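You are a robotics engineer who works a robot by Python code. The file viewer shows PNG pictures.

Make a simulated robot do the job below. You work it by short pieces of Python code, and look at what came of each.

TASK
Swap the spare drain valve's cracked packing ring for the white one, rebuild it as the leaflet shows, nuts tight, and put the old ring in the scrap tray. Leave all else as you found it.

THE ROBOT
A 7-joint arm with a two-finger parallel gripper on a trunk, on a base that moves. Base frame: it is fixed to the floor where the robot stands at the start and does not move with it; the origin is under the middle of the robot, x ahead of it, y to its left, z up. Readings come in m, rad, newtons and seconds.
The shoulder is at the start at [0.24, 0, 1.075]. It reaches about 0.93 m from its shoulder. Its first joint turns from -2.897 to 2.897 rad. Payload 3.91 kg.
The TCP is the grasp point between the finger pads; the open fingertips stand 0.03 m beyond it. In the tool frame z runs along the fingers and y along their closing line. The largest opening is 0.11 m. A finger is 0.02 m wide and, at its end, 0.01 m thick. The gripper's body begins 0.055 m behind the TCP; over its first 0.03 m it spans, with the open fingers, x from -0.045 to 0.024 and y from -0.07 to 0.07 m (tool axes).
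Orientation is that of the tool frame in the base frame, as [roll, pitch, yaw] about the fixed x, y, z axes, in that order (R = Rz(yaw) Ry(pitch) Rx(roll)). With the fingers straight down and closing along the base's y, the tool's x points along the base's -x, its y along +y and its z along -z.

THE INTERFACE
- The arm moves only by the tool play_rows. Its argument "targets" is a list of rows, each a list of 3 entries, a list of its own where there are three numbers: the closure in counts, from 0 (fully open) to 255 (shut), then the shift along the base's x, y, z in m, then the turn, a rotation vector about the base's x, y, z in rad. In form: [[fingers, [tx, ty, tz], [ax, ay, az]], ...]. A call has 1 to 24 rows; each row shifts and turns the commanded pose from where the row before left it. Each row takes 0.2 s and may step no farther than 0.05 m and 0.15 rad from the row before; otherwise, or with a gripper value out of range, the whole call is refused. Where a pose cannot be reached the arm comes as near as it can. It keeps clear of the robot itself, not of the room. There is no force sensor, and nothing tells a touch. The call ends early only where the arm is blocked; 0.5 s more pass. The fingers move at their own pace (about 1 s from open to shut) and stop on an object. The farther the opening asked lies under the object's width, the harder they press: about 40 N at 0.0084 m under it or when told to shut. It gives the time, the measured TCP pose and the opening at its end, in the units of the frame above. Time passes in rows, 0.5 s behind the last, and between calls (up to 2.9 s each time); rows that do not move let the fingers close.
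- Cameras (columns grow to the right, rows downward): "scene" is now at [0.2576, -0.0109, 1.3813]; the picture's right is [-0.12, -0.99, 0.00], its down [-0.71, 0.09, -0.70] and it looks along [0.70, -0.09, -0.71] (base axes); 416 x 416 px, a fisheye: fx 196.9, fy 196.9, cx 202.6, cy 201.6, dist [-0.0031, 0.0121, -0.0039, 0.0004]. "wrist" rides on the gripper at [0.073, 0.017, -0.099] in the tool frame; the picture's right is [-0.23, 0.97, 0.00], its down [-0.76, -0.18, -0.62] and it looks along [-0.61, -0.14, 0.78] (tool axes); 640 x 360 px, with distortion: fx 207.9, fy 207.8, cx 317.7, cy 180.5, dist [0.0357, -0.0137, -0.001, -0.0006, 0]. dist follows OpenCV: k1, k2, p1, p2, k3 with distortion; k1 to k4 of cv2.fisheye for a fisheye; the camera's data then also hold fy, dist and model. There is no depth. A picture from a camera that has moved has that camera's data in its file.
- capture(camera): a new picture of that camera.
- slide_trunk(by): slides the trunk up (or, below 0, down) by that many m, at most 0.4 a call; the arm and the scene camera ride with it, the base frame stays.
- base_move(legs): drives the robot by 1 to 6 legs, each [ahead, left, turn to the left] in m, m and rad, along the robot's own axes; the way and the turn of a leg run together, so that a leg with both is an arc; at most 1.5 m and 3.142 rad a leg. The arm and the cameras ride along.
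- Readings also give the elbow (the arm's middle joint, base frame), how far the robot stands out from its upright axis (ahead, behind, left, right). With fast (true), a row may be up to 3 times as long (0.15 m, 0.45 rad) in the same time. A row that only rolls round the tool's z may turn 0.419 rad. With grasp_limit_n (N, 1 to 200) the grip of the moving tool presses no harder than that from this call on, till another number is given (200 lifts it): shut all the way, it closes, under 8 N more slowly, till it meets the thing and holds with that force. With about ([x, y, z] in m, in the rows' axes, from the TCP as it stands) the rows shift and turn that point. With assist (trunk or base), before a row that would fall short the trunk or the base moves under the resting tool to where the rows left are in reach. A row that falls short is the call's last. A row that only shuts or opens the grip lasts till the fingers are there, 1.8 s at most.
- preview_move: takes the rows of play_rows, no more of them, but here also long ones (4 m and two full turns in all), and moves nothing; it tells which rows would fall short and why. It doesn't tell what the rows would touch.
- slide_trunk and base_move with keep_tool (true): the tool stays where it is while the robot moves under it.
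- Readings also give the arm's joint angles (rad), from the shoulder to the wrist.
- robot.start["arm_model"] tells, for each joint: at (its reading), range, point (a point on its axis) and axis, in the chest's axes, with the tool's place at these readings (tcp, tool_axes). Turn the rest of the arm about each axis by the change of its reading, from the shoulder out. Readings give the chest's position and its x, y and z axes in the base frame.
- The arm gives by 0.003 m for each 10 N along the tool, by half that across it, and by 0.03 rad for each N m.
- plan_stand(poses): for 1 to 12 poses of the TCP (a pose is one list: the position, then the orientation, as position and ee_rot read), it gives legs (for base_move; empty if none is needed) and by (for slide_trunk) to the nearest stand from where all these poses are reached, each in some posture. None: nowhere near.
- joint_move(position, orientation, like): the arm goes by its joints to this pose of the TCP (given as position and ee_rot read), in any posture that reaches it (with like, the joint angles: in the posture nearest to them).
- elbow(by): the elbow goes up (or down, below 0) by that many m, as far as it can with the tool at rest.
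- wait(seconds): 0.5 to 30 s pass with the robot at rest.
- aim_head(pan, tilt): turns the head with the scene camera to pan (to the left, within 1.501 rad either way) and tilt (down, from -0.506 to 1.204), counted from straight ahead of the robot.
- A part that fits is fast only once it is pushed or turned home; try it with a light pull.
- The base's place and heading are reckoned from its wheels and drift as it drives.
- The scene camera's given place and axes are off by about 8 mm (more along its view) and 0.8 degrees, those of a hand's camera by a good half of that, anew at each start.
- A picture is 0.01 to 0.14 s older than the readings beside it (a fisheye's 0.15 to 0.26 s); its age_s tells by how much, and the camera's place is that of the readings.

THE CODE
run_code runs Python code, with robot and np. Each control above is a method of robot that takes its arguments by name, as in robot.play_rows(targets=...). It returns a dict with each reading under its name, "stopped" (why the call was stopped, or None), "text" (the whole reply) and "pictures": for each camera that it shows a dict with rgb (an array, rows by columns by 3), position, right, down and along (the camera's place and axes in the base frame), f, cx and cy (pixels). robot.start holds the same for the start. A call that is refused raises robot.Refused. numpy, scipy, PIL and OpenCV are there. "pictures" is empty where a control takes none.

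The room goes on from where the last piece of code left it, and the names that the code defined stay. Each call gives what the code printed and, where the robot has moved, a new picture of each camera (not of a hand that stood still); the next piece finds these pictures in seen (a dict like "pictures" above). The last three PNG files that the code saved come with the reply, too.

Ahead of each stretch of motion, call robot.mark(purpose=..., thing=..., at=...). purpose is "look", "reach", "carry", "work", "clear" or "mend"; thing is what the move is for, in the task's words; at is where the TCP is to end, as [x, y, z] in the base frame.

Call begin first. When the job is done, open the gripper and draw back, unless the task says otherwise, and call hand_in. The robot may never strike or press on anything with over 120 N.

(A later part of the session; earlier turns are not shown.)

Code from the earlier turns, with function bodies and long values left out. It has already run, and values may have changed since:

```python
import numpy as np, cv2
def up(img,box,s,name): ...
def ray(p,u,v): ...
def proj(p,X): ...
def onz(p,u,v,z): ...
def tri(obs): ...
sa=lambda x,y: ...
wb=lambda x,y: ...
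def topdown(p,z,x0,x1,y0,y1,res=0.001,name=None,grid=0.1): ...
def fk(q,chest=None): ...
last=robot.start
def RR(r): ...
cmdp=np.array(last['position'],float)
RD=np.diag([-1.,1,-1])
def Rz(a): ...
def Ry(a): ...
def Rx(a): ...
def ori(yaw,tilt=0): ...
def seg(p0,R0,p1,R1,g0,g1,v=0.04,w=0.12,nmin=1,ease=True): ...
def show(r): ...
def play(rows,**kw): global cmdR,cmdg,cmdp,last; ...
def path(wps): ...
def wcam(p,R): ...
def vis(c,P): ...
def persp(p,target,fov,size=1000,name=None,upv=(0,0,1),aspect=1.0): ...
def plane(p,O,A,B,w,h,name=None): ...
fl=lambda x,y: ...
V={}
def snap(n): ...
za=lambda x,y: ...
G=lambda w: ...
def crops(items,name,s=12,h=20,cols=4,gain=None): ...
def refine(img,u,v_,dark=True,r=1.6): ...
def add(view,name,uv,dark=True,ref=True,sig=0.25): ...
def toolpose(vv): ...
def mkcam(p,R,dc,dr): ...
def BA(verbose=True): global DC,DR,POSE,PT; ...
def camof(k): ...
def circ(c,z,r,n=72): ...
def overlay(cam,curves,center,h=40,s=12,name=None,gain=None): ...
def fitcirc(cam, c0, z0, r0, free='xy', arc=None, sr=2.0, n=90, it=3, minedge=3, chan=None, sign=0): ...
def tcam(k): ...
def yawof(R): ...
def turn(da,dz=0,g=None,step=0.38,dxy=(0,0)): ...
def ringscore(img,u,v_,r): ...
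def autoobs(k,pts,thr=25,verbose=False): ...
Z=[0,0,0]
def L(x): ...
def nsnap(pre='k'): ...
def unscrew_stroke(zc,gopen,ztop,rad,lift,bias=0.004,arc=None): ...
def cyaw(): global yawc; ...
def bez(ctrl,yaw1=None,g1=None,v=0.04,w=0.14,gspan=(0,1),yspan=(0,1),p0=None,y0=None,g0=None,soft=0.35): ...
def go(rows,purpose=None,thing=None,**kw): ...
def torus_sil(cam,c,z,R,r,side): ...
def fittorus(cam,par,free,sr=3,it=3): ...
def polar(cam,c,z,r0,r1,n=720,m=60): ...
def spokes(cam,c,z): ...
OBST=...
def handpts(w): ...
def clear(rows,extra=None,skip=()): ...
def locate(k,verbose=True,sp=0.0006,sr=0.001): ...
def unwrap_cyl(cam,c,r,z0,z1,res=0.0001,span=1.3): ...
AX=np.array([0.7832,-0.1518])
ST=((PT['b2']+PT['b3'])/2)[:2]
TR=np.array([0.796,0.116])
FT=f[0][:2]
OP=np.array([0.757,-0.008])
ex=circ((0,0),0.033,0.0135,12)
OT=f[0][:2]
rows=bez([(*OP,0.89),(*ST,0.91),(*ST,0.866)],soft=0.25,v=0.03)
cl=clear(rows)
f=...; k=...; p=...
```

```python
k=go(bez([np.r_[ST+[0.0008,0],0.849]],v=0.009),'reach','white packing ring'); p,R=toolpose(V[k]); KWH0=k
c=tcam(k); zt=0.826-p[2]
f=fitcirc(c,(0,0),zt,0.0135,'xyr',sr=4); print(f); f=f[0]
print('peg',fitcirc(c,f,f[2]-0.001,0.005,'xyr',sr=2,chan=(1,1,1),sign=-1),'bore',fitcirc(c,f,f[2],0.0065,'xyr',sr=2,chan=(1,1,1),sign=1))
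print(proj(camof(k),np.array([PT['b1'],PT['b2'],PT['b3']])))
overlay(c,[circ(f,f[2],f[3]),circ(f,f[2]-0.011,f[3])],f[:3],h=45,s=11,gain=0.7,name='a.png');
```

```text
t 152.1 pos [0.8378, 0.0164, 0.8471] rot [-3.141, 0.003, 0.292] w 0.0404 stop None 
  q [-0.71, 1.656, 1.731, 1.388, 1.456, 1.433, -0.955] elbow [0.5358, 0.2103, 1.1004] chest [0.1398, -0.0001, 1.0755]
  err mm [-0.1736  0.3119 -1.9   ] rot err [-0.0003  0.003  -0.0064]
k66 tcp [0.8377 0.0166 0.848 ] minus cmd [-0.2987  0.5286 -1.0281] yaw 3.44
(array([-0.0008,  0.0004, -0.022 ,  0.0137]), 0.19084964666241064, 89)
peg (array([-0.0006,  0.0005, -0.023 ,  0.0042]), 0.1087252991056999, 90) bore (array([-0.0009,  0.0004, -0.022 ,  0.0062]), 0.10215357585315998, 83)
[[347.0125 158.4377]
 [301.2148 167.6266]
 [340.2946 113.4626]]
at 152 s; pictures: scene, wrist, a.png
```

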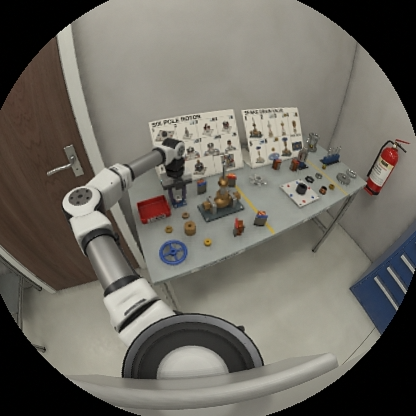

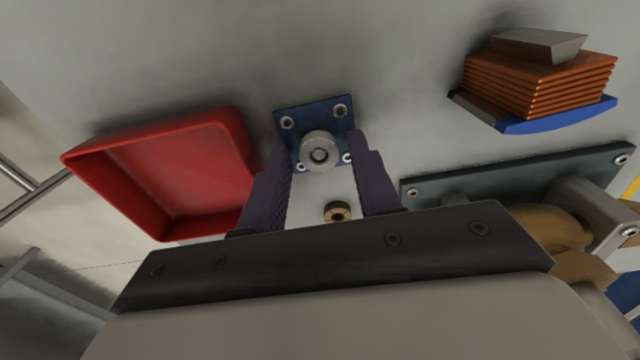

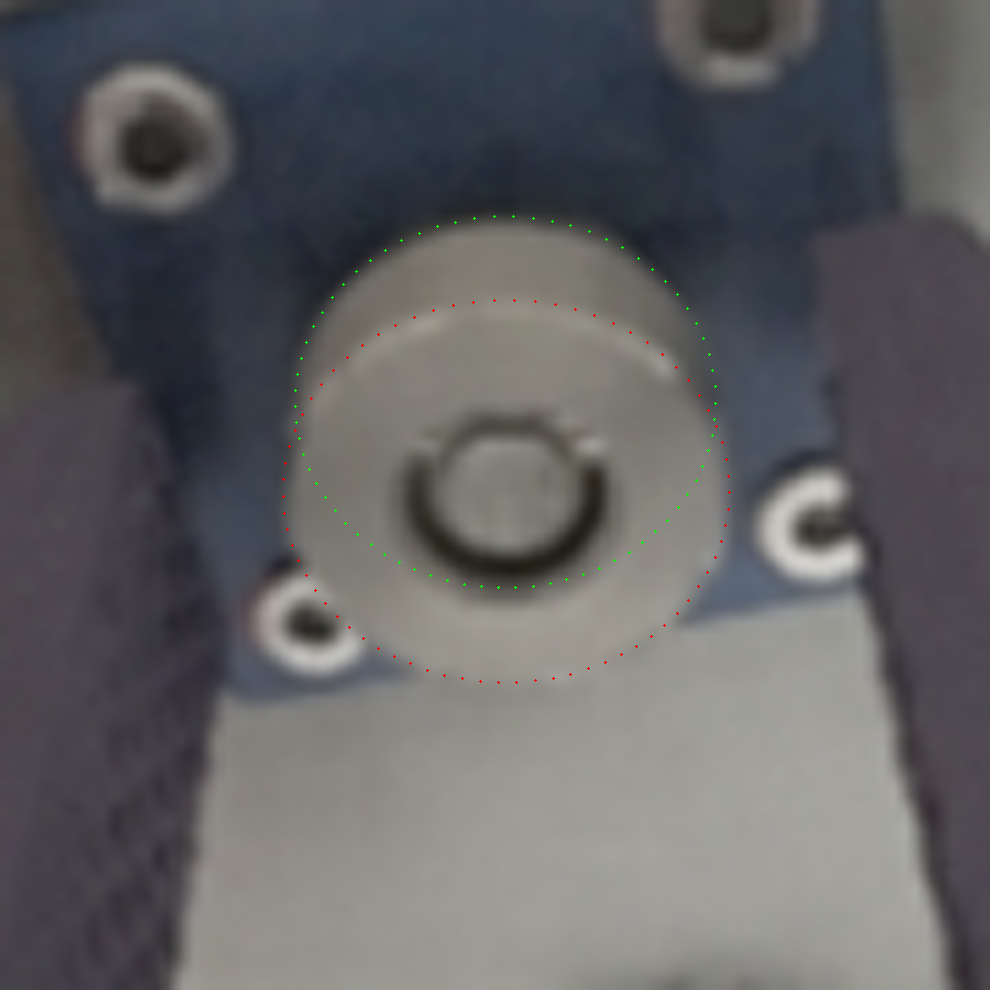

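```python
k=go([[255,Z,Z]],'reach','white packing ring'); KWH1=k
f=fitcirc(tcam(k),(-0.0006,0),-0.022,0.0135,'xy',sr=3); print(f); WO=f[0]
if 0.024<last['grip_width']<0.029:
    off=(Rz(cyaw())@np.r_[WO[:2],0])[:2]; T=AX-off; print(T)
    p0=cmdp.copy(); rows=[[255,[0,0,0.004],Z],[255,[0,0,0.011],Z]]+bez([(*p0[:2],1.06),(0.815,-0.05,1.15),(*T,1.13),(*T,1.073)],p0=p0+[0,0,0.015],soft=0.2)
    cl=clear(rows[2:] if False else rows,extra=circ((0,0),0.033,0.0135,12),skip=('stand',))
    if min(cl.values())>0.006:
        k=go(rows,'carry','white packing ring'); p,R=locate(k)
        f=fitcirc(tcam(k),WO,-0.022,0.0135,'xy',sr=3); print(f); f=f[0]
        overlay(tcam(k),[circ(f,f[2],f[3]),circ(f,f[2]-0.011,f[3])],[0,0,-0.04],h=45,s=11,gain=0.7,name='a.png');
```

```text
t 153.5 pos [0.8378, 0.0164, 0.847] rot [-3.141, 0.003, 0.292] w 0.0264 stop None 
  q [-0.71, 1.656, 1.731, 1.388, 1.456, 1.433, -0.955] elbow [0.5358, 0.2103, 1.1004] chest [0.1398, -0.0001, 1.0754]
  err mm [-0.1736  0.3119 -2.    ] rot err [-0.0003  0.003  -0.0064]
k67 tcp [0.8377 0.0166 0.8479] minus cmd [-0.2972  0.5287 -1.1293] yaw 3.44
(array([-0.0006,  0.0002, -0.022 ,  0.0135]), 0.415321531176177, 84)
[ 0.7826 -0.1518]
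14 rows; clearance {'stem': 0.0098, 'gland': 0.0722, 'body': 0.046, 'pole1': 0.1706, 'pole2': 0.0461, 'nut': 0.1954, 'wheelT': 0.1579, 'glandT': 0.116, 'tray': 0.0311, 'folT': 0.1131, 'tc0': 0.0482, 'tc1': 0.0312, 'tc2': 0.0226, 'tc3': 0.0227, 'tc4': 0.0315, 'tc5': 0.0654, 'tc6': 0.0822, 'tc7': 0.0962, 'tc8': 0.1143, 'pipe': 0.0536, 'oldT': 0.0571}
t 156.7 pos [0.7825, -0.1512, 1.0728] rot [-3.139, 0.003, 0.292] w 0.0264 stop None 
  q [-0.469, 1.967, 1.504, 1.384, 1.187, 1.707, -1.246] elbow [0.5542, 0.1175, 1.219] chest [0.1403, -0.0011, 1.0766]
  err mm [-0.0514  0.5983 -0.2   ] rot err [ 0.0016  0.0036 -0.0064]
k68 tcp [ 0.7824 -0.151   1.0728] minus cmd [-0.1698  0.796  -0.2438] yaw 3.44
k68 ['s1', 's2', 's3', 's4', 'c1', 'c2', 'c3', 'c4', 'b1', 'b2'] pose [ 0.7824 -0.1519  1.0734] shift mm [ 0.0443 -0.9153  0.6575] rms px 0.11
(array([ 0.0004,  0.0001, -0.022 ,  0.0135]), 0.29259978359256356, 78)
at 157 s; pictures: scene, wrist, a.png
```

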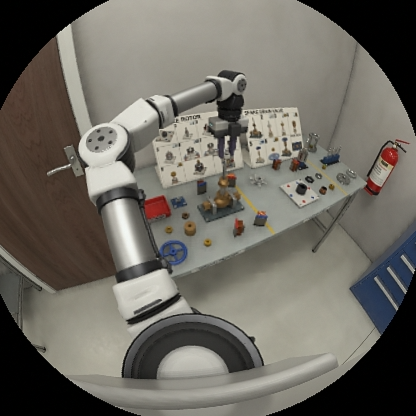

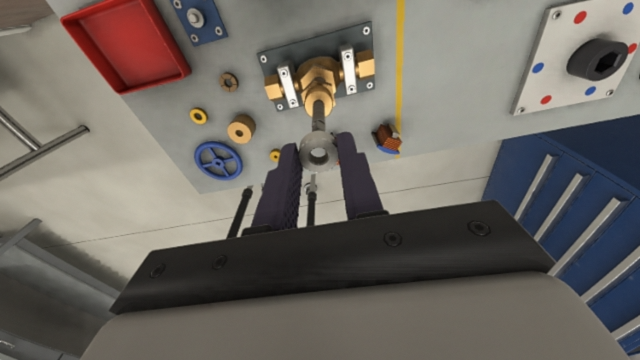

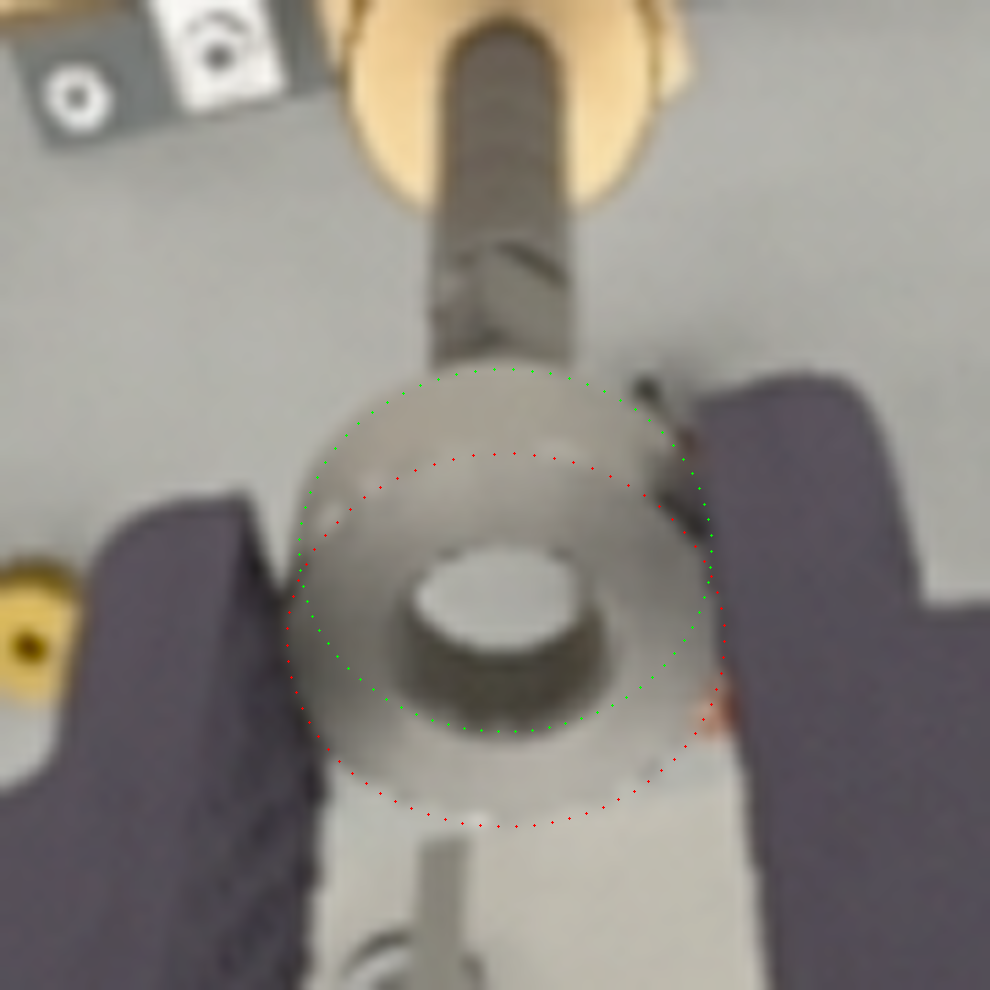

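```python
k=go(bez([cmdp+[0.0003,0,-0.0205]],v=0.008),'carry','white packing ring'); p,R=locate(k); c=tcam(k)
fb=fitcirc(c,(-0.0005,0.0001),-0.022,0.0064,'xyr',sr=2,chan=(1,1,1),sign=1,arc=[(-110,110)]); print('bore',fb)
ah=Rz(-cyaw())@(np.r_[AX,1.031]-p); print('axis in hand',ah, (RD@R.T@(np.r_[AX,1.031]-p)))
overlay(c,[circ((-0.0005,0.0001),-0.022,0.0135),circ((-0.0005,0.0001),-0.022,0.0064),circ(ah,ah[2],0.003)],[0,0,-0.025],h=30,s=16,gain=0.7,name='a.png');
```

```text
t 157.9 pos [0.7828, -0.1517, 1.0545] rot [-3.141, 0.003, 0.292] w 0.0264 stop None 
  q [-0.476, 1.943, 1.524, 1.412, 1.206, 1.676, -1.257] elbow [0.5546, 0.121, 1.2065] chest [0.1403, -0.0012, 1.0766]
  err mm [-0.0514  0.0983  2.    ] rot err [-0.0003  0.003  -0.0064]
k69 tcp [ 0.7831 -0.1523  1.0536] minus cmd [ 0.2945 -0.4994  1.1474] yaw 3.44
k69 ['s1', 's2', 's3', 's4', 'c1', 'c2', 'c3', 'c4', 'b1', 'b2'] pose [ 0.7836 -0.1518  1.0533] shift mm [ 0.4498  0.5129 -0.3435] rms px 0.12
bore (array([ 0.0008,  0.0001, -0.022 ,  0.0064]), 0.1902637313463102, 55)
axis in hand [ 0.0004 -0.0001 -0.0223] [ 0.0003 -0.0001 -0.0223]
at 158 s; pictures: scene, wrist, a.png
```

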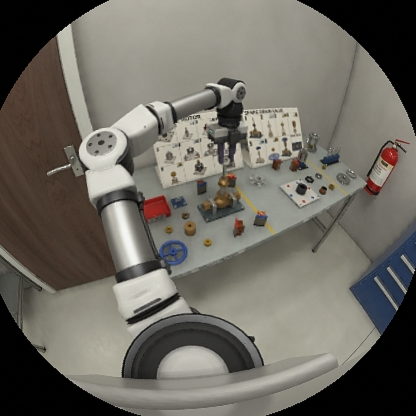

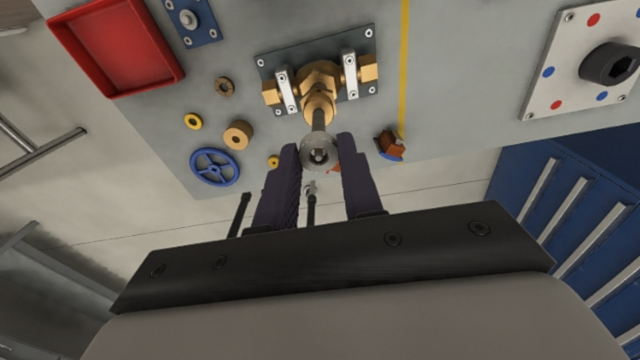

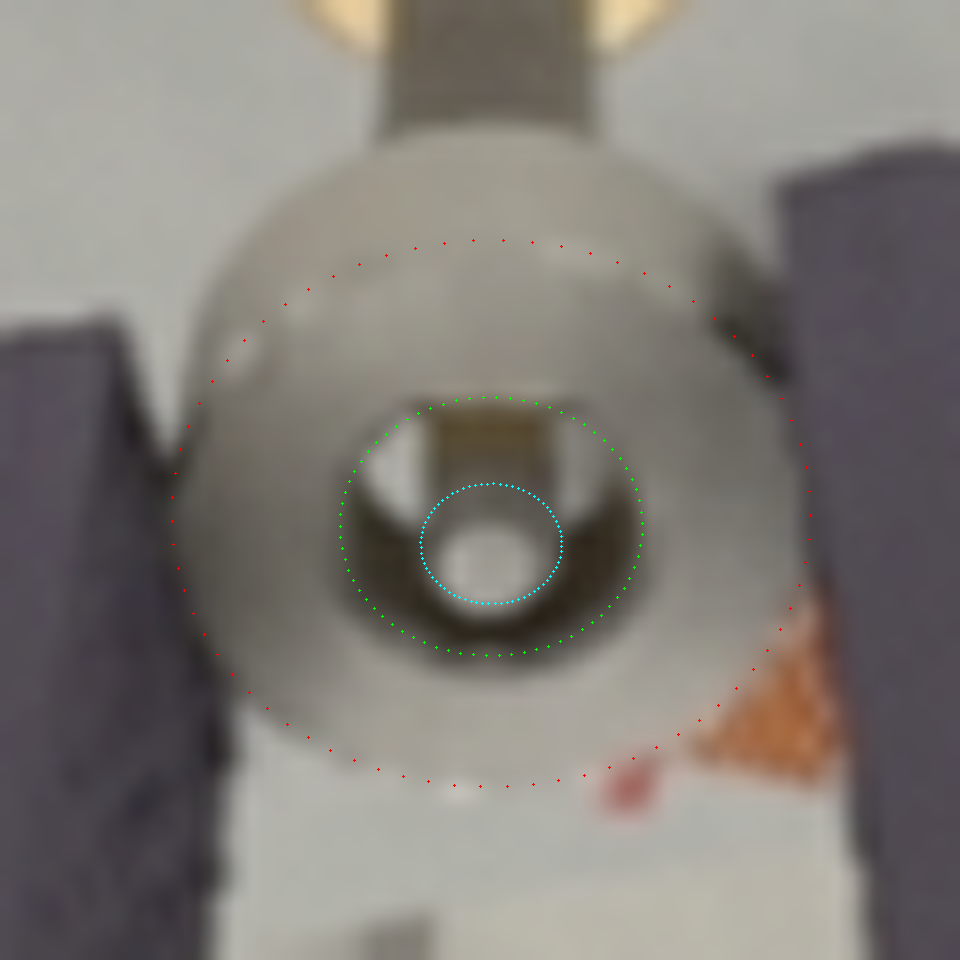

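```python
def down(dz,step=0.003,g=255,dxy=(0,0),dyaw=0):
    n=int(np.ceil(abs(dz)/step)); return [[g,[float(dxy[0]/n),float(dxy[1]/n),float(-dz/n)],[0,0,float(dyaw/n)]] for i in range(n)]
def chk(k,zt,rad,x0=(0,0),h=40,s=12,ht=0.011):
    p,R=locate(k); print('lag mm',round((p[2]-cmdp[2])*1000,1),'axis in hand',RD@R.T@(np.r_[AX,p[2]+zt]-p))
    overlay(tcam(k),[circ(x0,zt,rad),circ(x0,zt-ht,rad)],[0,0,zt-0.003],h=h,s=s,gain=0.7,name='a.png'); return p[2]-cmdp[2]
k=go(down(0.009)); lag=chk(k,-0.022,0.0135,(-0.0003,0.0001))
if lag<0.002:
    k=go(down(0.012)); lag=chk(k,-0.022,0.0135,(-0.0003,0.0001))
```

```text
t 158.8 pos [0.7817, -0.1518, 1.0419] rot [-3.141, 0.003, 0.292] w 0.0264 stop None 
  q [-0.482, 1.932, 1.532, 1.431, 1.215, 1.658, -1.265] elbow [0.5538, 0.1269, 1.2066] chest [0.1404, -0.0012, 1.0766]
  err mm [-1.1514 -0.0017 -1.6   ] rot err [-0.0003  0.003  -0.0064]
k70 tcp [ 0.7818 -0.1518  1.0422] minus cmd [-1.0806  0.0087 -1.3475] yaw 3.44
k70 ['s1', 's2', 's3', 's4', 'c1', 'c2', 'c3', 'c4', 'b1', 'b2'] pose [ 0.7824 -0.1519  1.0427] shift mm [ 0.6393 -0.0728  0.5023] rms px 0.12
lag mm -0.8 axis in hand [-0.0008  0.0002 -0.022 ]
t 159.9 pos [0.7845, -0.1519, 1.0306] rot [-3.139, 0.003, 0.292] w 0.0264 stop None 
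  q [-0.483, 1.918, 1.545, 1.445, 1.225, 1.642, -1.271] elbow [0.5569, 0.1279, 1.1993] chest [0.1404, -0.0012, 1.0766]
  err mm [ 1.6486 -0.1017 -0.9   ] rot err [ 0.0016  0.0036 -0.0064]
k71 tcp [ 0.7845 -0.1517  1.0309] minus cmd [ 1.6032  0.0753 -0.5768] yaw 3.44
k71 ['s1', 's2', 's3', 's4', 'c1', 'c2', 'c3', 'c4', 'b1', 'b2'] pose [ 0.783  -0.1521  1.0314] shift mm [-1.4351 -0.3977  0.4549] rms px 0.14
lag mm -0.1 axis in hand [-0.0004 -0.0002 -0.022 ]
at 160 s; pictures: scene, wrist, a.png
```

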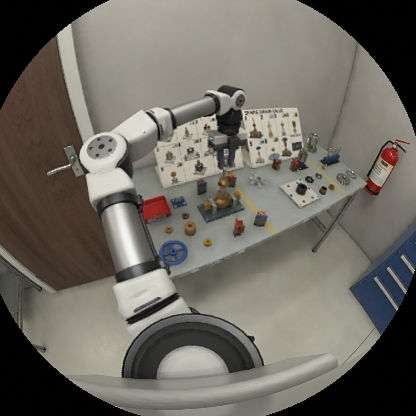

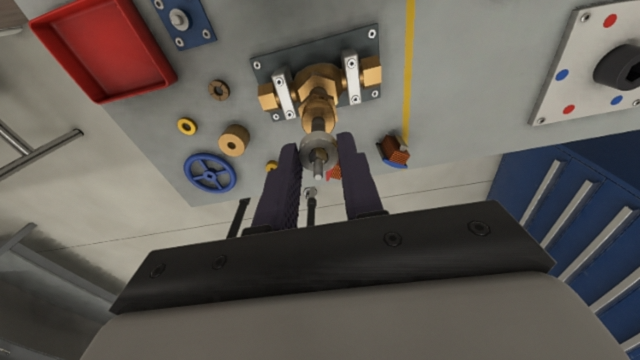

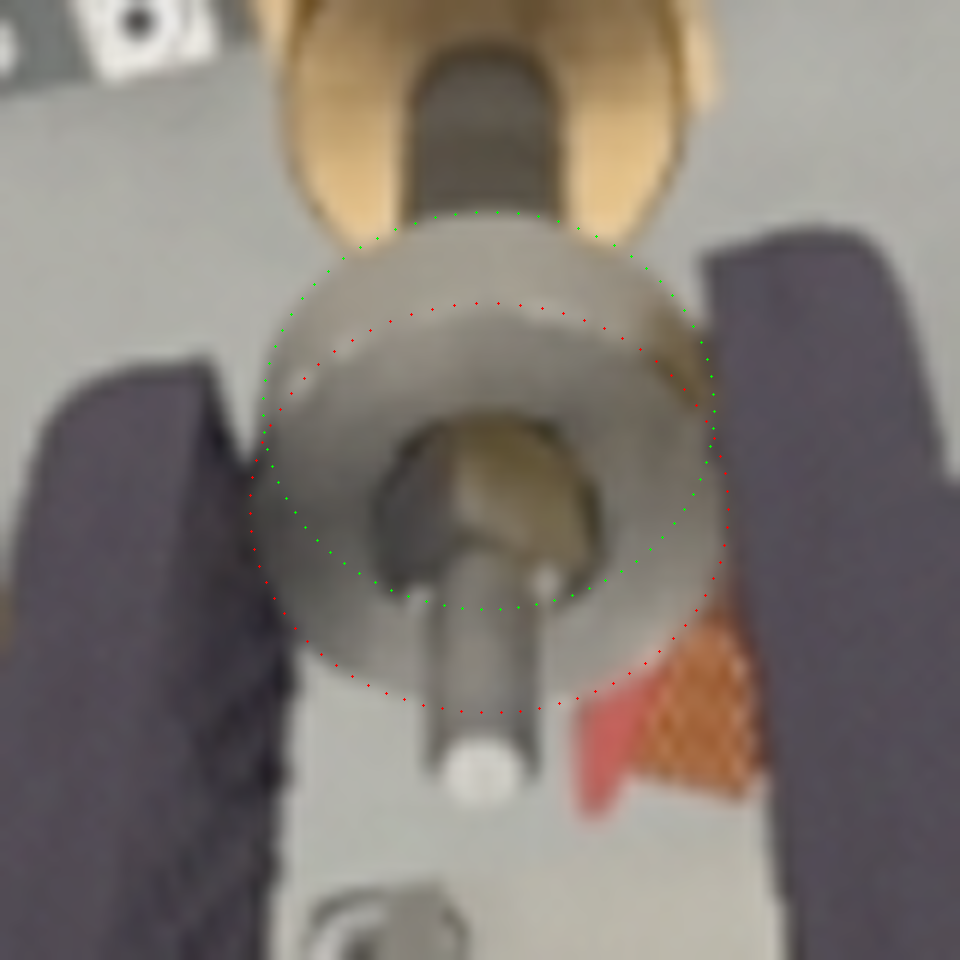

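```python
rows=down(cmdp[2]-0.992,step=0.009)+down(0.007,step=0.0035)
k=go(rows,'carry','white packing ring'); lag=chk(k,-0.022,0.0135,(-0.0003,0.0001))
```

```text
t 161.5 pos [0.7831, -0.152, 0.9872] rot [3.141, 0.001, 0.292] w 0.0264 stop None 
  q [-0.494, 1.866, 1.592, 1.492, 1.272, 1.576, -1.29] elbow [0.5586, 0.1315, 1.1772] chest [0.1398, -0.001, 1.0768]
  err mm [ 0.2486 -0.2017  2.2   ] rot err [-0.0009  0.0008 -0.0064]
k72 tcp [ 0.7833 -0.1521  0.9871] minus cmd [ 0.4736 -0.2626  2.1256] yaw 3.44
k72 ['s1', 's2', 's3', 's4', 'c1', 'c2', 'c3', 'c4', 'b1', 'b2'] pose [ 0.783  -0.152   0.9874] shift mm [-0.3558  0.0346  0.2873] rms px 0.42
lag mm 2.4 axis in hand [-0.0003 -0.0001 -0.022 ]
at 162 s; pictures: scene, wrist, a.png
```

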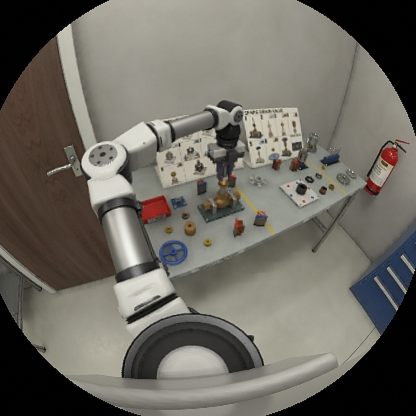

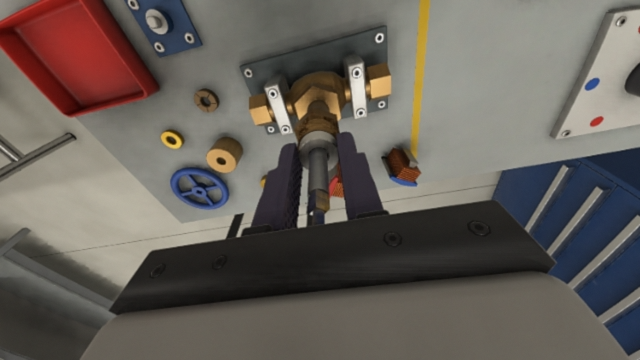

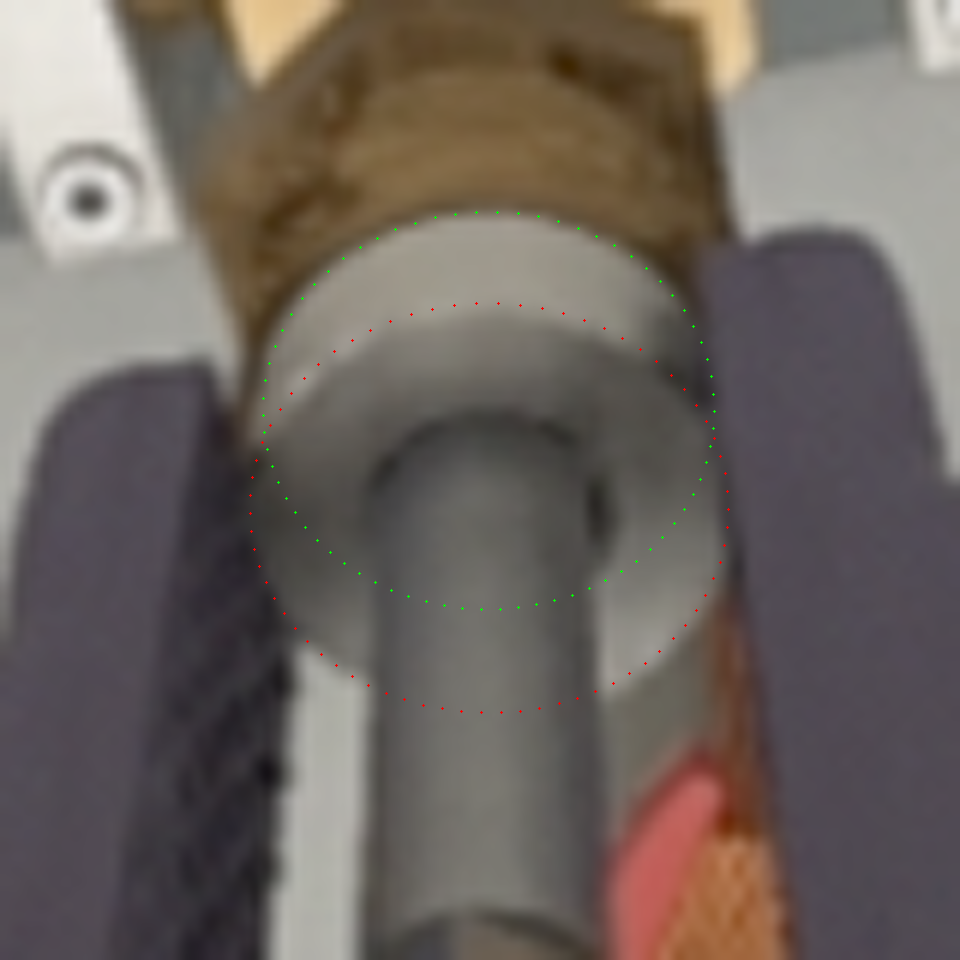

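```python
k=go([[255,[0,0,0.002],Z],[G(0.04),Z,Z]],'clear','white packing ring'); KWS=k
p,R=locate(k); print('white top',fitcirc(camof(k),AX,0.9655,0.0135,'zr',sr=2,arc=[(100,290)]),fitcirc(camof(k),AX,0.9545,0.0135,'z',sr=2,arc=[(-50,85)]))
OBST['gland']=(AX,0.0135,0.8,0.967); OBST['stem']=(AX,0.006,0.8,1.034)
rows=bez([(*AX,1.12),(0.74,-0.11,1.14),(0.697,0.03,1.08),(*FT,0.95),(*FT,0.848)],soft=0.25,v=0.045)
cl=clear(rows)
if min(cl.values())>0.004:
    k=go(rows,'reach','follower'); p,R=toolpose(V[k])
    f=fitcirc(tcam(k),(0,0),0.8088-p[2],0.0135,'xyr',sr=5); print(f); f=f[0]
    overlay(tcam(k),[circ(f,f[2],f[3]),circ(f,f[2]-0.009,f[3])],f[:3],h=45,s=11,gain=0.7,name='a.png');
```

```text
t 162.4 pos [0.7845, -0.1514, 0.9868] rot [-3.141, 0.004, 0.292] w 0.0403 stop None 
  q [-0.494, 1.864, 1.592, 1.491, 1.272, 1.576, -1.286] elbow [0.5607, 0.1325, 1.1817] chest [0.1403, -0.0012, 1.0765]
  err mm [ 1.6486  0.3983 -0.2   ] rot err [-0.0006  0.004  -0.0064]
k73 tcp [ 0.7839 -0.1513  0.987 ] minus cmd [1.013  0.4764 0.0091] yaw 3.44
k73 ['s1', 's2', 's3', 's4', 'c1', 'c2', 'c3', 'c4', 'b1', 'b2'] pose [ 0.7837 -0.1513  0.9861] shift mm [-0.1933  0.049  -0.8816] rms px 0.25
white top (array([ 0.7832, -0.1518,  0.9646,  0.014 ]), 0.19906376990433391, 33) (array([ 0.7832, -0.1518,  0.9544,  0.0135]), 0.28938070594657284, 33)
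12 rows; clearance {'stem': 0.0009, 'gland': 0.0062, 'body': 0.0725, 'pole1': 0.1307, 'pole2': 0.1343, 'nut': 0.1072, 'wheelT': 0.0383, 'glandT': 0.0215, 'tray': 0.0521, 'stand': 0.099, 'folT': 0.0111, 'tc0': 0.0507, 'tc1': 0.0733, 'tc2': 0.0933, 'tc3': 0.0981, 'tc4': 0.1069, 'tc5': 0.0524, 'tc6': 0.0507, 'tc7': 0.0543, 'tc8': 0.0661, 'pipe': 0.0763, 'oldT': 0.0447}
at 162 s; pictures: scene, wrist
```

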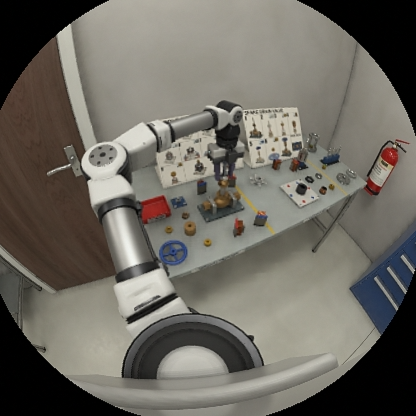

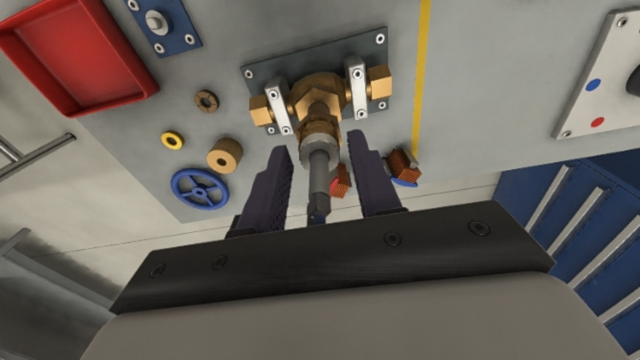

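```python
rows=bez([(*(AX+[-0.02,-0.006]),1.05),(0.69,-0.17,1.07),(0.69,0.03,1.02),(*FT,0.95),(*FT,0.848)],soft=0.25,v=0.045)
cl=clear(rows)
if min(cl.values())>0.004:
    k=go(rows,'reach','follower'); p,R=toolpose(V[k])
    f=fitcirc(tcam(k),(0,0),0.8088-p[2],0.0135,'xyr',sr=5); print(f); f=f[0]
    overlay(tcam(k),[circ(f,f[2],f[3]),circ(f,f[2]-0.009,f[3])],f[:3],h=45,s=11,gain=0.7,name='a.png');
```

```text
11 rows; clearance {'stem': 0.0086, 'gland': 0.0064, 'body': 0.0716, 'pole1': 0.1287, 'pole2': 0.1349, 'nut': 0.1072, 'wheelT': 0.0383, 'glandT': 0.0215, 'tray': 0.0521, 'stand': 0.099, 'folT': 0.0111, 'tc0': 0.0507, 'tc1': 0.0733, 'tc2': 0.0933, 'tc3': 0.0981, 'tc4': 0.1069, 'tc5': 0.0524, 'tc6': 0.0507, 'tc7': 0.0543, 'tc8': 0.0661, 'pipe': 0.0763, 'oldT': 0.0447}
t 165.1 pos [0.6958, 0.0575, 0.846] rot [-3.141, 0.005, 0.293] w 0.0403 stop None 
  q [-1.087, 1.695, 1.717, 1.953, 1.506, 1.393, -1.141] elbow [0.4374, 0.3009, 1.1144] chest [0.1401, 0.0009, 1.0739]
  err mm [-1.133   0.3615 -2.    ] rot err [-0.0009  0.005  -0.0054]
k74 tcp [0.6961 0.0575 0.846 ] minus cmd [-0.8693  0.3793 -1.9923] yaw 3.44
(array([-0.0011,  0.0005, -0.0372,  0.0137]), 0.19427616779332668, 89)
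at 165 s; pictures: scene, wrist, a.png
```

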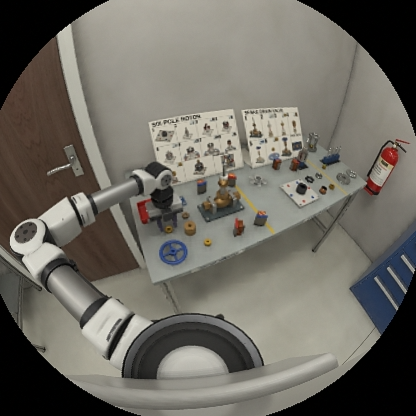

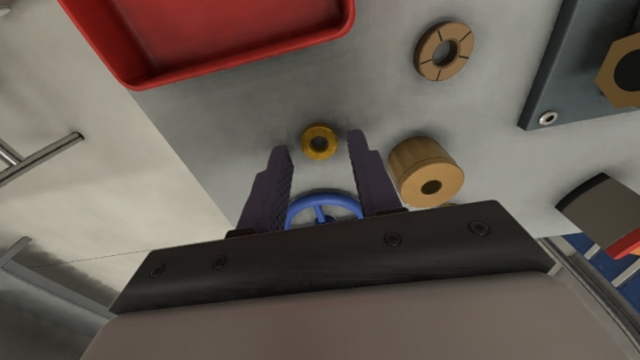

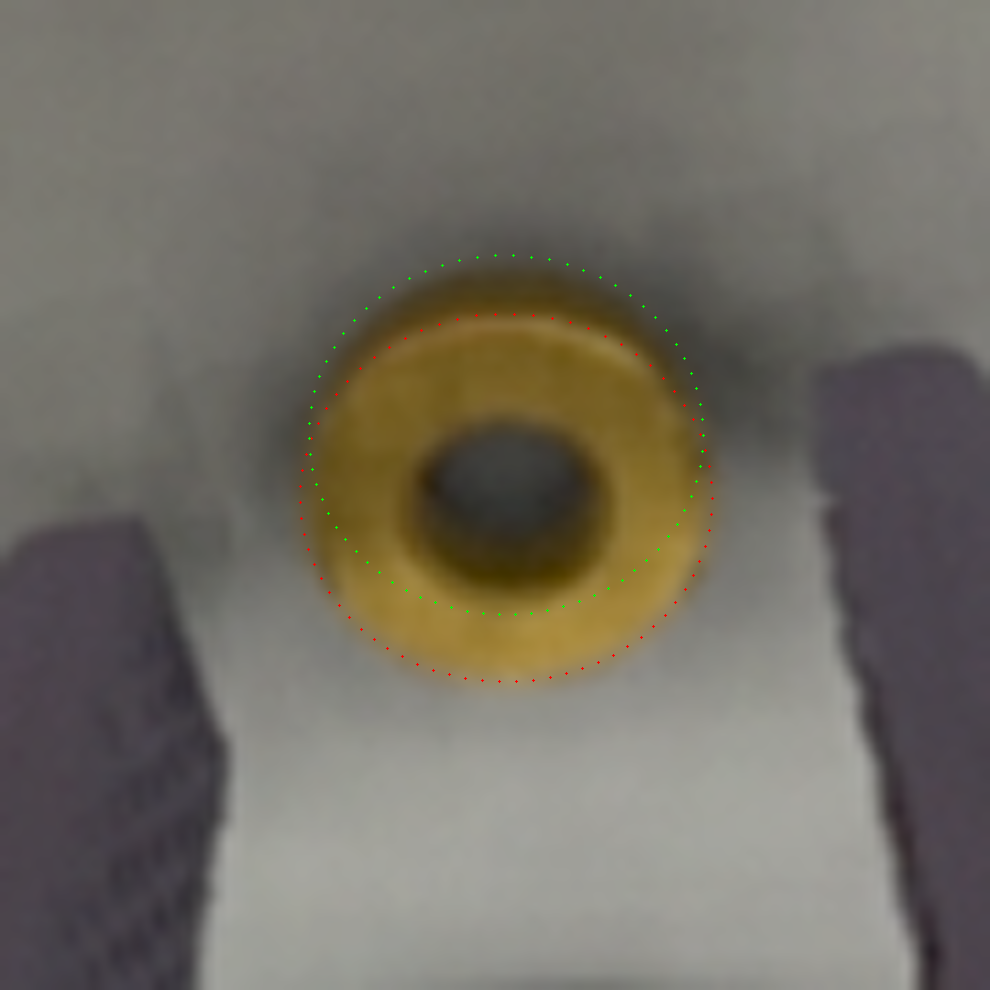

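```python
k=go(bez([np.r_[FT+[0.0008,-0.0002],0.8335]],v=0.008)+[[255,Z,Z]],'reach','follower'); p,R=toolpose(V[k]); KF2=k
zt=0.8088-p[2]; f=fitcirc(tcam(k),(0,0),zt,0.0135,'xy',sr=3); print(f); FO=f[0]
if 0.024<last['grip_width']<0.029:
    off=(Rz(cyaw())@np.r_[FO[:2],0])[:2]; T=AX-off; print(T)
    rows=bez([(*FT,1.06),(0.73,-0.02,1.15),(*T,1.135),(*T,1.073)],soft=0.2)
    cl=clear(rows,extra=circ((0,0),0.033,0.0135,12),skip=('folT',))
    if min(cl.values())>0.005:
        k=go(rows,'carry','follower'); del OBST['folT']
        f=fitcirc(tcam(k),FO,zt,0.0135,'xy',sr=3); print(f); FO=f[0]
        chk(k,zt,0.0135,FO,ht=0.009)
```

```text
t 167.4 pos [0.6979, 0.0579, 0.8322] rot [-3.141, 0.003, 0.293] w 0.0264 stop None 
  q [-1.084, 1.677, 1.742, 1.946, 1.529, 1.375, -1.141] elbow [0.4381, 0.2991, 1.1052] chest [0.1401, 0.0009, 1.0739]
  err mm [ 0.167   0.9615 -1.3   ] rot err [-0.0003  0.003  -0.0054]
k75 tcp [0.6979 0.0579 0.8323] minus cmd [ 0.1547  0.9554 -1.2073] yaw 3.44
(array([-0.0001,  0.    , -0.0235,  0.0135]), 0.3053018748804263, 85)
[ 0.7831 -0.1518]
13 rows; clearance {'stem': 0.0095, 'gland': 0.073, 'body': 0.1047, 'pole1': 0.1411, 'pole2': 0.1347, 'nut': 0.0995, 'wheelT': 0.0366, 'glandT': 0.0235, 'tray': 0.051, 'stand': 0.0895, 'tc0': 0.0497, 'tc1': 0.0722, 'tc2': 0.0838, 'tc3': 0.089, 'tc4': 0.0984, 'tc5': 0.046, 'tc6': 0.0497, 'tc7': 0.0539, 'tc8': 0.0684, 'pipe': 0.0716, 'oldT': 0.0493}
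t 170.5 pos [0.7821, -0.1511, 1.072] rot [-3.141, 0.003, 0.293] w 0.0264 stop None 
  q [-0.476, 1.983, 1.52, 1.389, 1.168, 1.689, -1.241] elbow [0.5501, 0.1197, 1.2188] chest [0.1401, 0.0009, 1.0741]
  err mm [-0.9571  0.7386 -1.    ] rot err [-0.0003  0.003  -0.0054]
k76 tcp [ 0.7821 -0.1512  1.0725] minus cmd [-0.9618  0.6389 -0.5495] yaw 3.44
(array([ 0.0001, -0.0002, -0.0235,  0.0135]), 0.30752717276805813, 85)
k76 ['s1', 's2', 's3', 's4', 'c1', 'c2', 'c3', 'c4', 'b1', 'b2'] pose [ 0.7819 -0.1513  1.0726] shift mm [-0.1942 -0.107   0.1673] rms px 0.15
lag mm -0.4 axis in hand [-0.0012  0.0008 -0.0235]
at 171 s; pictures: scene, wrist, a.png
```

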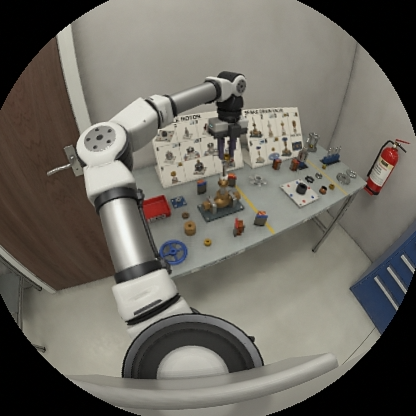

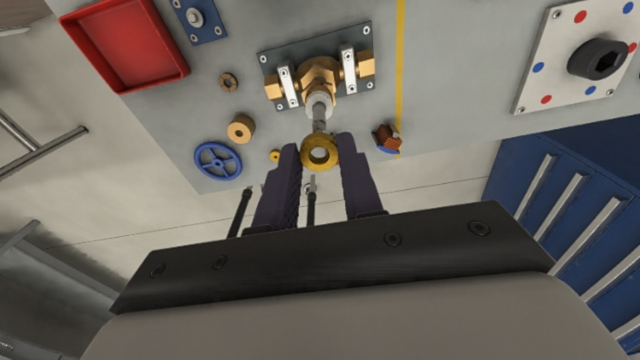

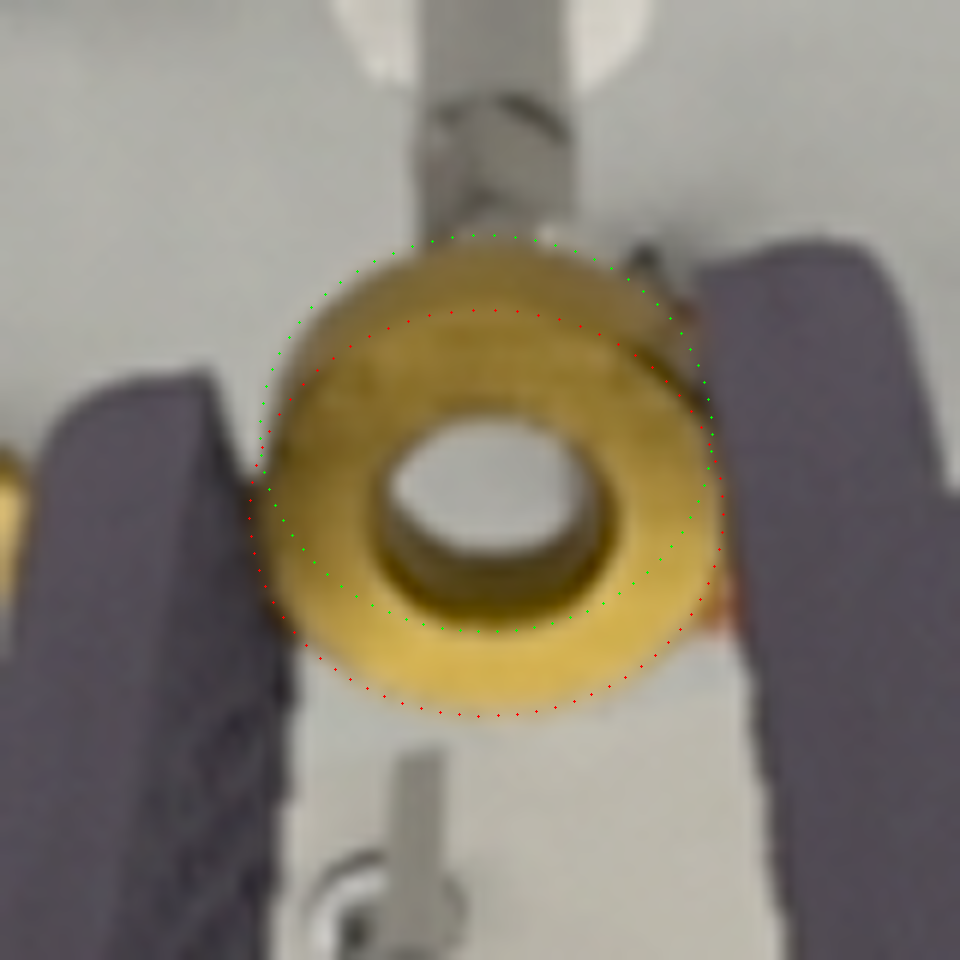

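```python
FO=np.array([0.0,0.0002,zt,0.0135])
k=go(bez([cmdp+[0.0006,-0.0003,-0.0205]],v=0.008),'carry','follower'); chk(k,zt,0.0135,FO,ht=0.009,h=30,s=16)
```

```text
t 171.8 pos [0.7816, -0.1512, 1.0522] rot [-3.141, 0.003, 0.293] w 0.0264 stop None 
  q [-0.482, 1.96, 1.538, 1.417, 1.185, 1.66, -1.251] elbow [0.5528, 0.1251, 1.2139] chest [0.1402, 0.0009, 1.0741]
  err mm [-2.0571  0.9386 -0.3   ] rot err [-0.0003  0.003  -0.0054]
k77 tcp [ 0.782  -0.1517  1.0529] minus cmd [-1.6418  0.3943  0.4259] yaw 3.44
k77 ['s1', 's2', 's3', 's4', 'c1', 'c2', 'c3', 'c4', 'b1', 'b2'] pose [ 0.7823 -0.1519  1.0528] shift mm [ 0.2846 -0.1078 -0.1559] rms px 0.12
lag mm 0.3 axis in hand [-0.001   0.0002 -0.0235]
at 172 s; pictures: scene, wrist, a.png
```

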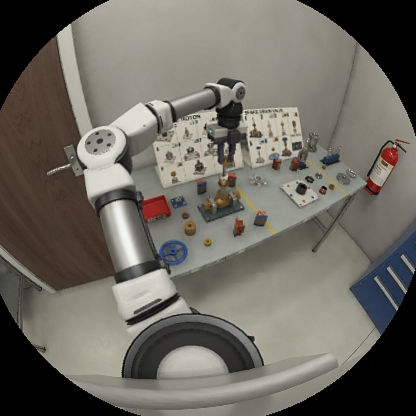

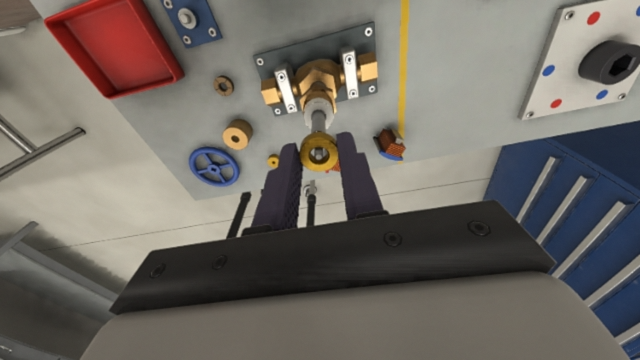

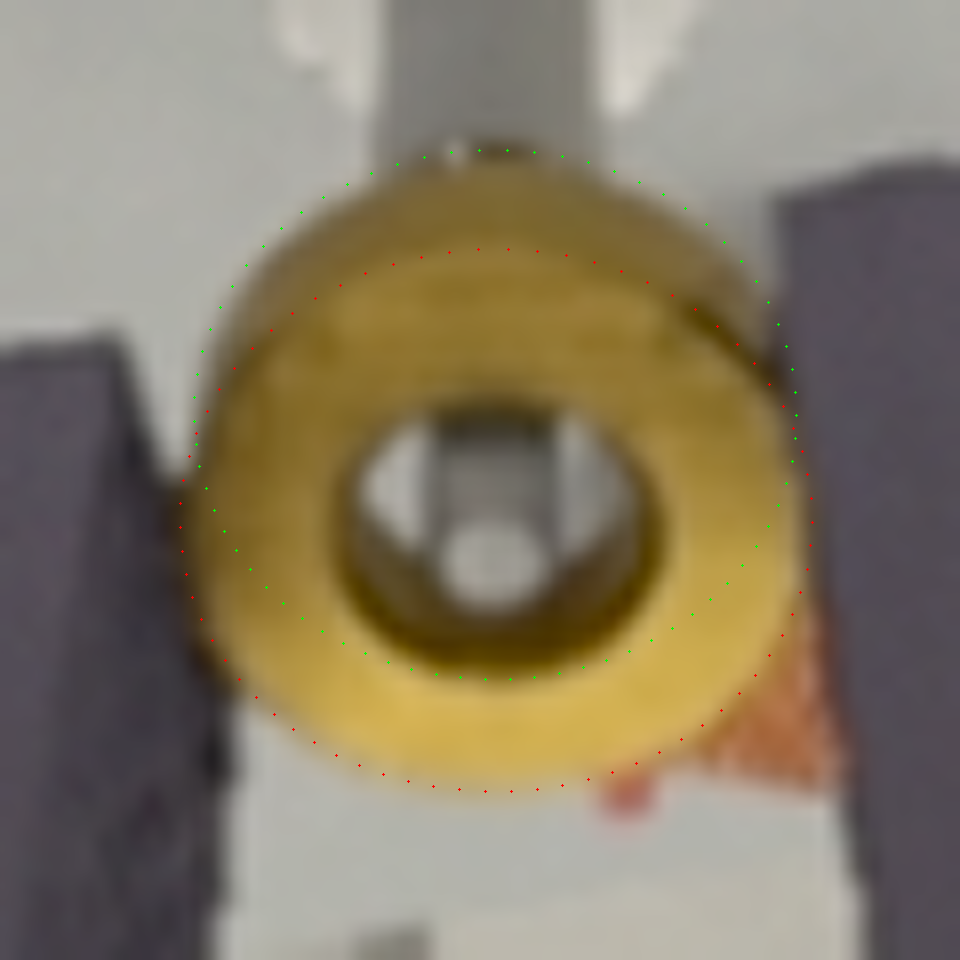

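```python
k=go(down(0.009,dxy=(0.0002,0))); lag=chk(k,zt,0.0135,FO,ht=0.009)
if lag<0.002:
    k=go(down(0.012,dxy=(-0.0005,0.0002),step=0.004)); lag=chk(k,zt,0.0135,FO,ht=0.009)
    if lag<0.002:
        k=go(down(cmdp[2]-1.002,step=0.009)+down(0.0065,step=0.0035)); lag=chk(k,zt,0.0135,FO,ht=0.009)
```

```text
t 172.8 pos [0.783, -0.1519, 1.0428] rot [-3.141, 0.003, 0.293] w 0.0264 stop None 
  q [-0.482, 1.95, 1.548, 1.428, 1.196, 1.646, -1.255] elbow [0.5545, 0.1233, 1.2095] chest [0.1404, 0.0009, 1.074]
  err mm [-0.8571  0.2386 -0.7   ] rot err [-0.0003  0.003  -0.0054]
k78 tcp [ 0.7833 -0.1511  1.0428] minus cmd [-0.5841  1.088  -0.6758] yaw 3.44
k78 ['s1', 's2', 's3', 's4', 'c1', 'c2', 'c3', 'c4', 'b1', 'b2'] pose [ 0.7835 -0.1516  1.043 ] shift mm [ 0.243  -0.5706  0.1371] rms px 0.13
lag mm -0.5 axis in hand [ 0.0003  0.0001 -0.0235]
t 173.7 pos [0.7836, -0.1516, 1.0319] rot [-3.141, 0.003, 0.293] w 0.0264 stop None 
  q [-0.485, 1.936, 1.56, 1.44, 1.208, 1.628, -1.26] elbow [0.555, 0.125, 1.2034] chest [0.1402, 0.0009, 1.0741]
  err mm [0.2429 0.3386 0.4   ] rot err [-0.0003  0.003  -0.0054]
k79 tcp [ 0.7839 -0.1515  1.0313] minus cmd [ 0.5687  0.4578 -0.1993] yaw 3.44
k79 ['s1', 's2', 's3', 's4', 'c1', 'c2', 'c3', 'c4', 'b1', 'b2'] pose [ 0.784  -0.1517  1.0312] shift mm [ 0.0605 -0.2375 -0.1053] rms px 0.1
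lag mm -0.3 axis in hand [ 0.0007 -0.0001 -0.0235]
t 175.0 pos [0.7839, -0.1508, 0.9993] rot [3.141, -0.002, 0.294] w 0.0264 stop None 
  q [-0.494, 1.897, 1.595, 1.484, 1.244, 1.576, -1.279] elbow [0.5578, 0.1293, 1.1901] chest [0.1397, 0.0011, 1.0744]
  err mm [0.5429 1.1386 3.8   ] rot err [ 0.     -0.0021 -0.0044]
k80 tcp [ 0.7831 -0.1505  0.9989] minus cmd [-0.2391  1.4091  3.3522] yaw 3.44
k80 ['s1', 's2', 's3', 's4', 'c1', 'c2', 'c3', 'c4', 'b1', 'b2'] pose [ 0.7834 -0.1514  0.9991] shift mm [ 0.3183 -0.856   0.2283] rms px 0.21
lag mm 3.6 axis in hand [ 0.0004  0.0003 -0.0235]
at 175 s; pictures: scene, wrist, a.png
```

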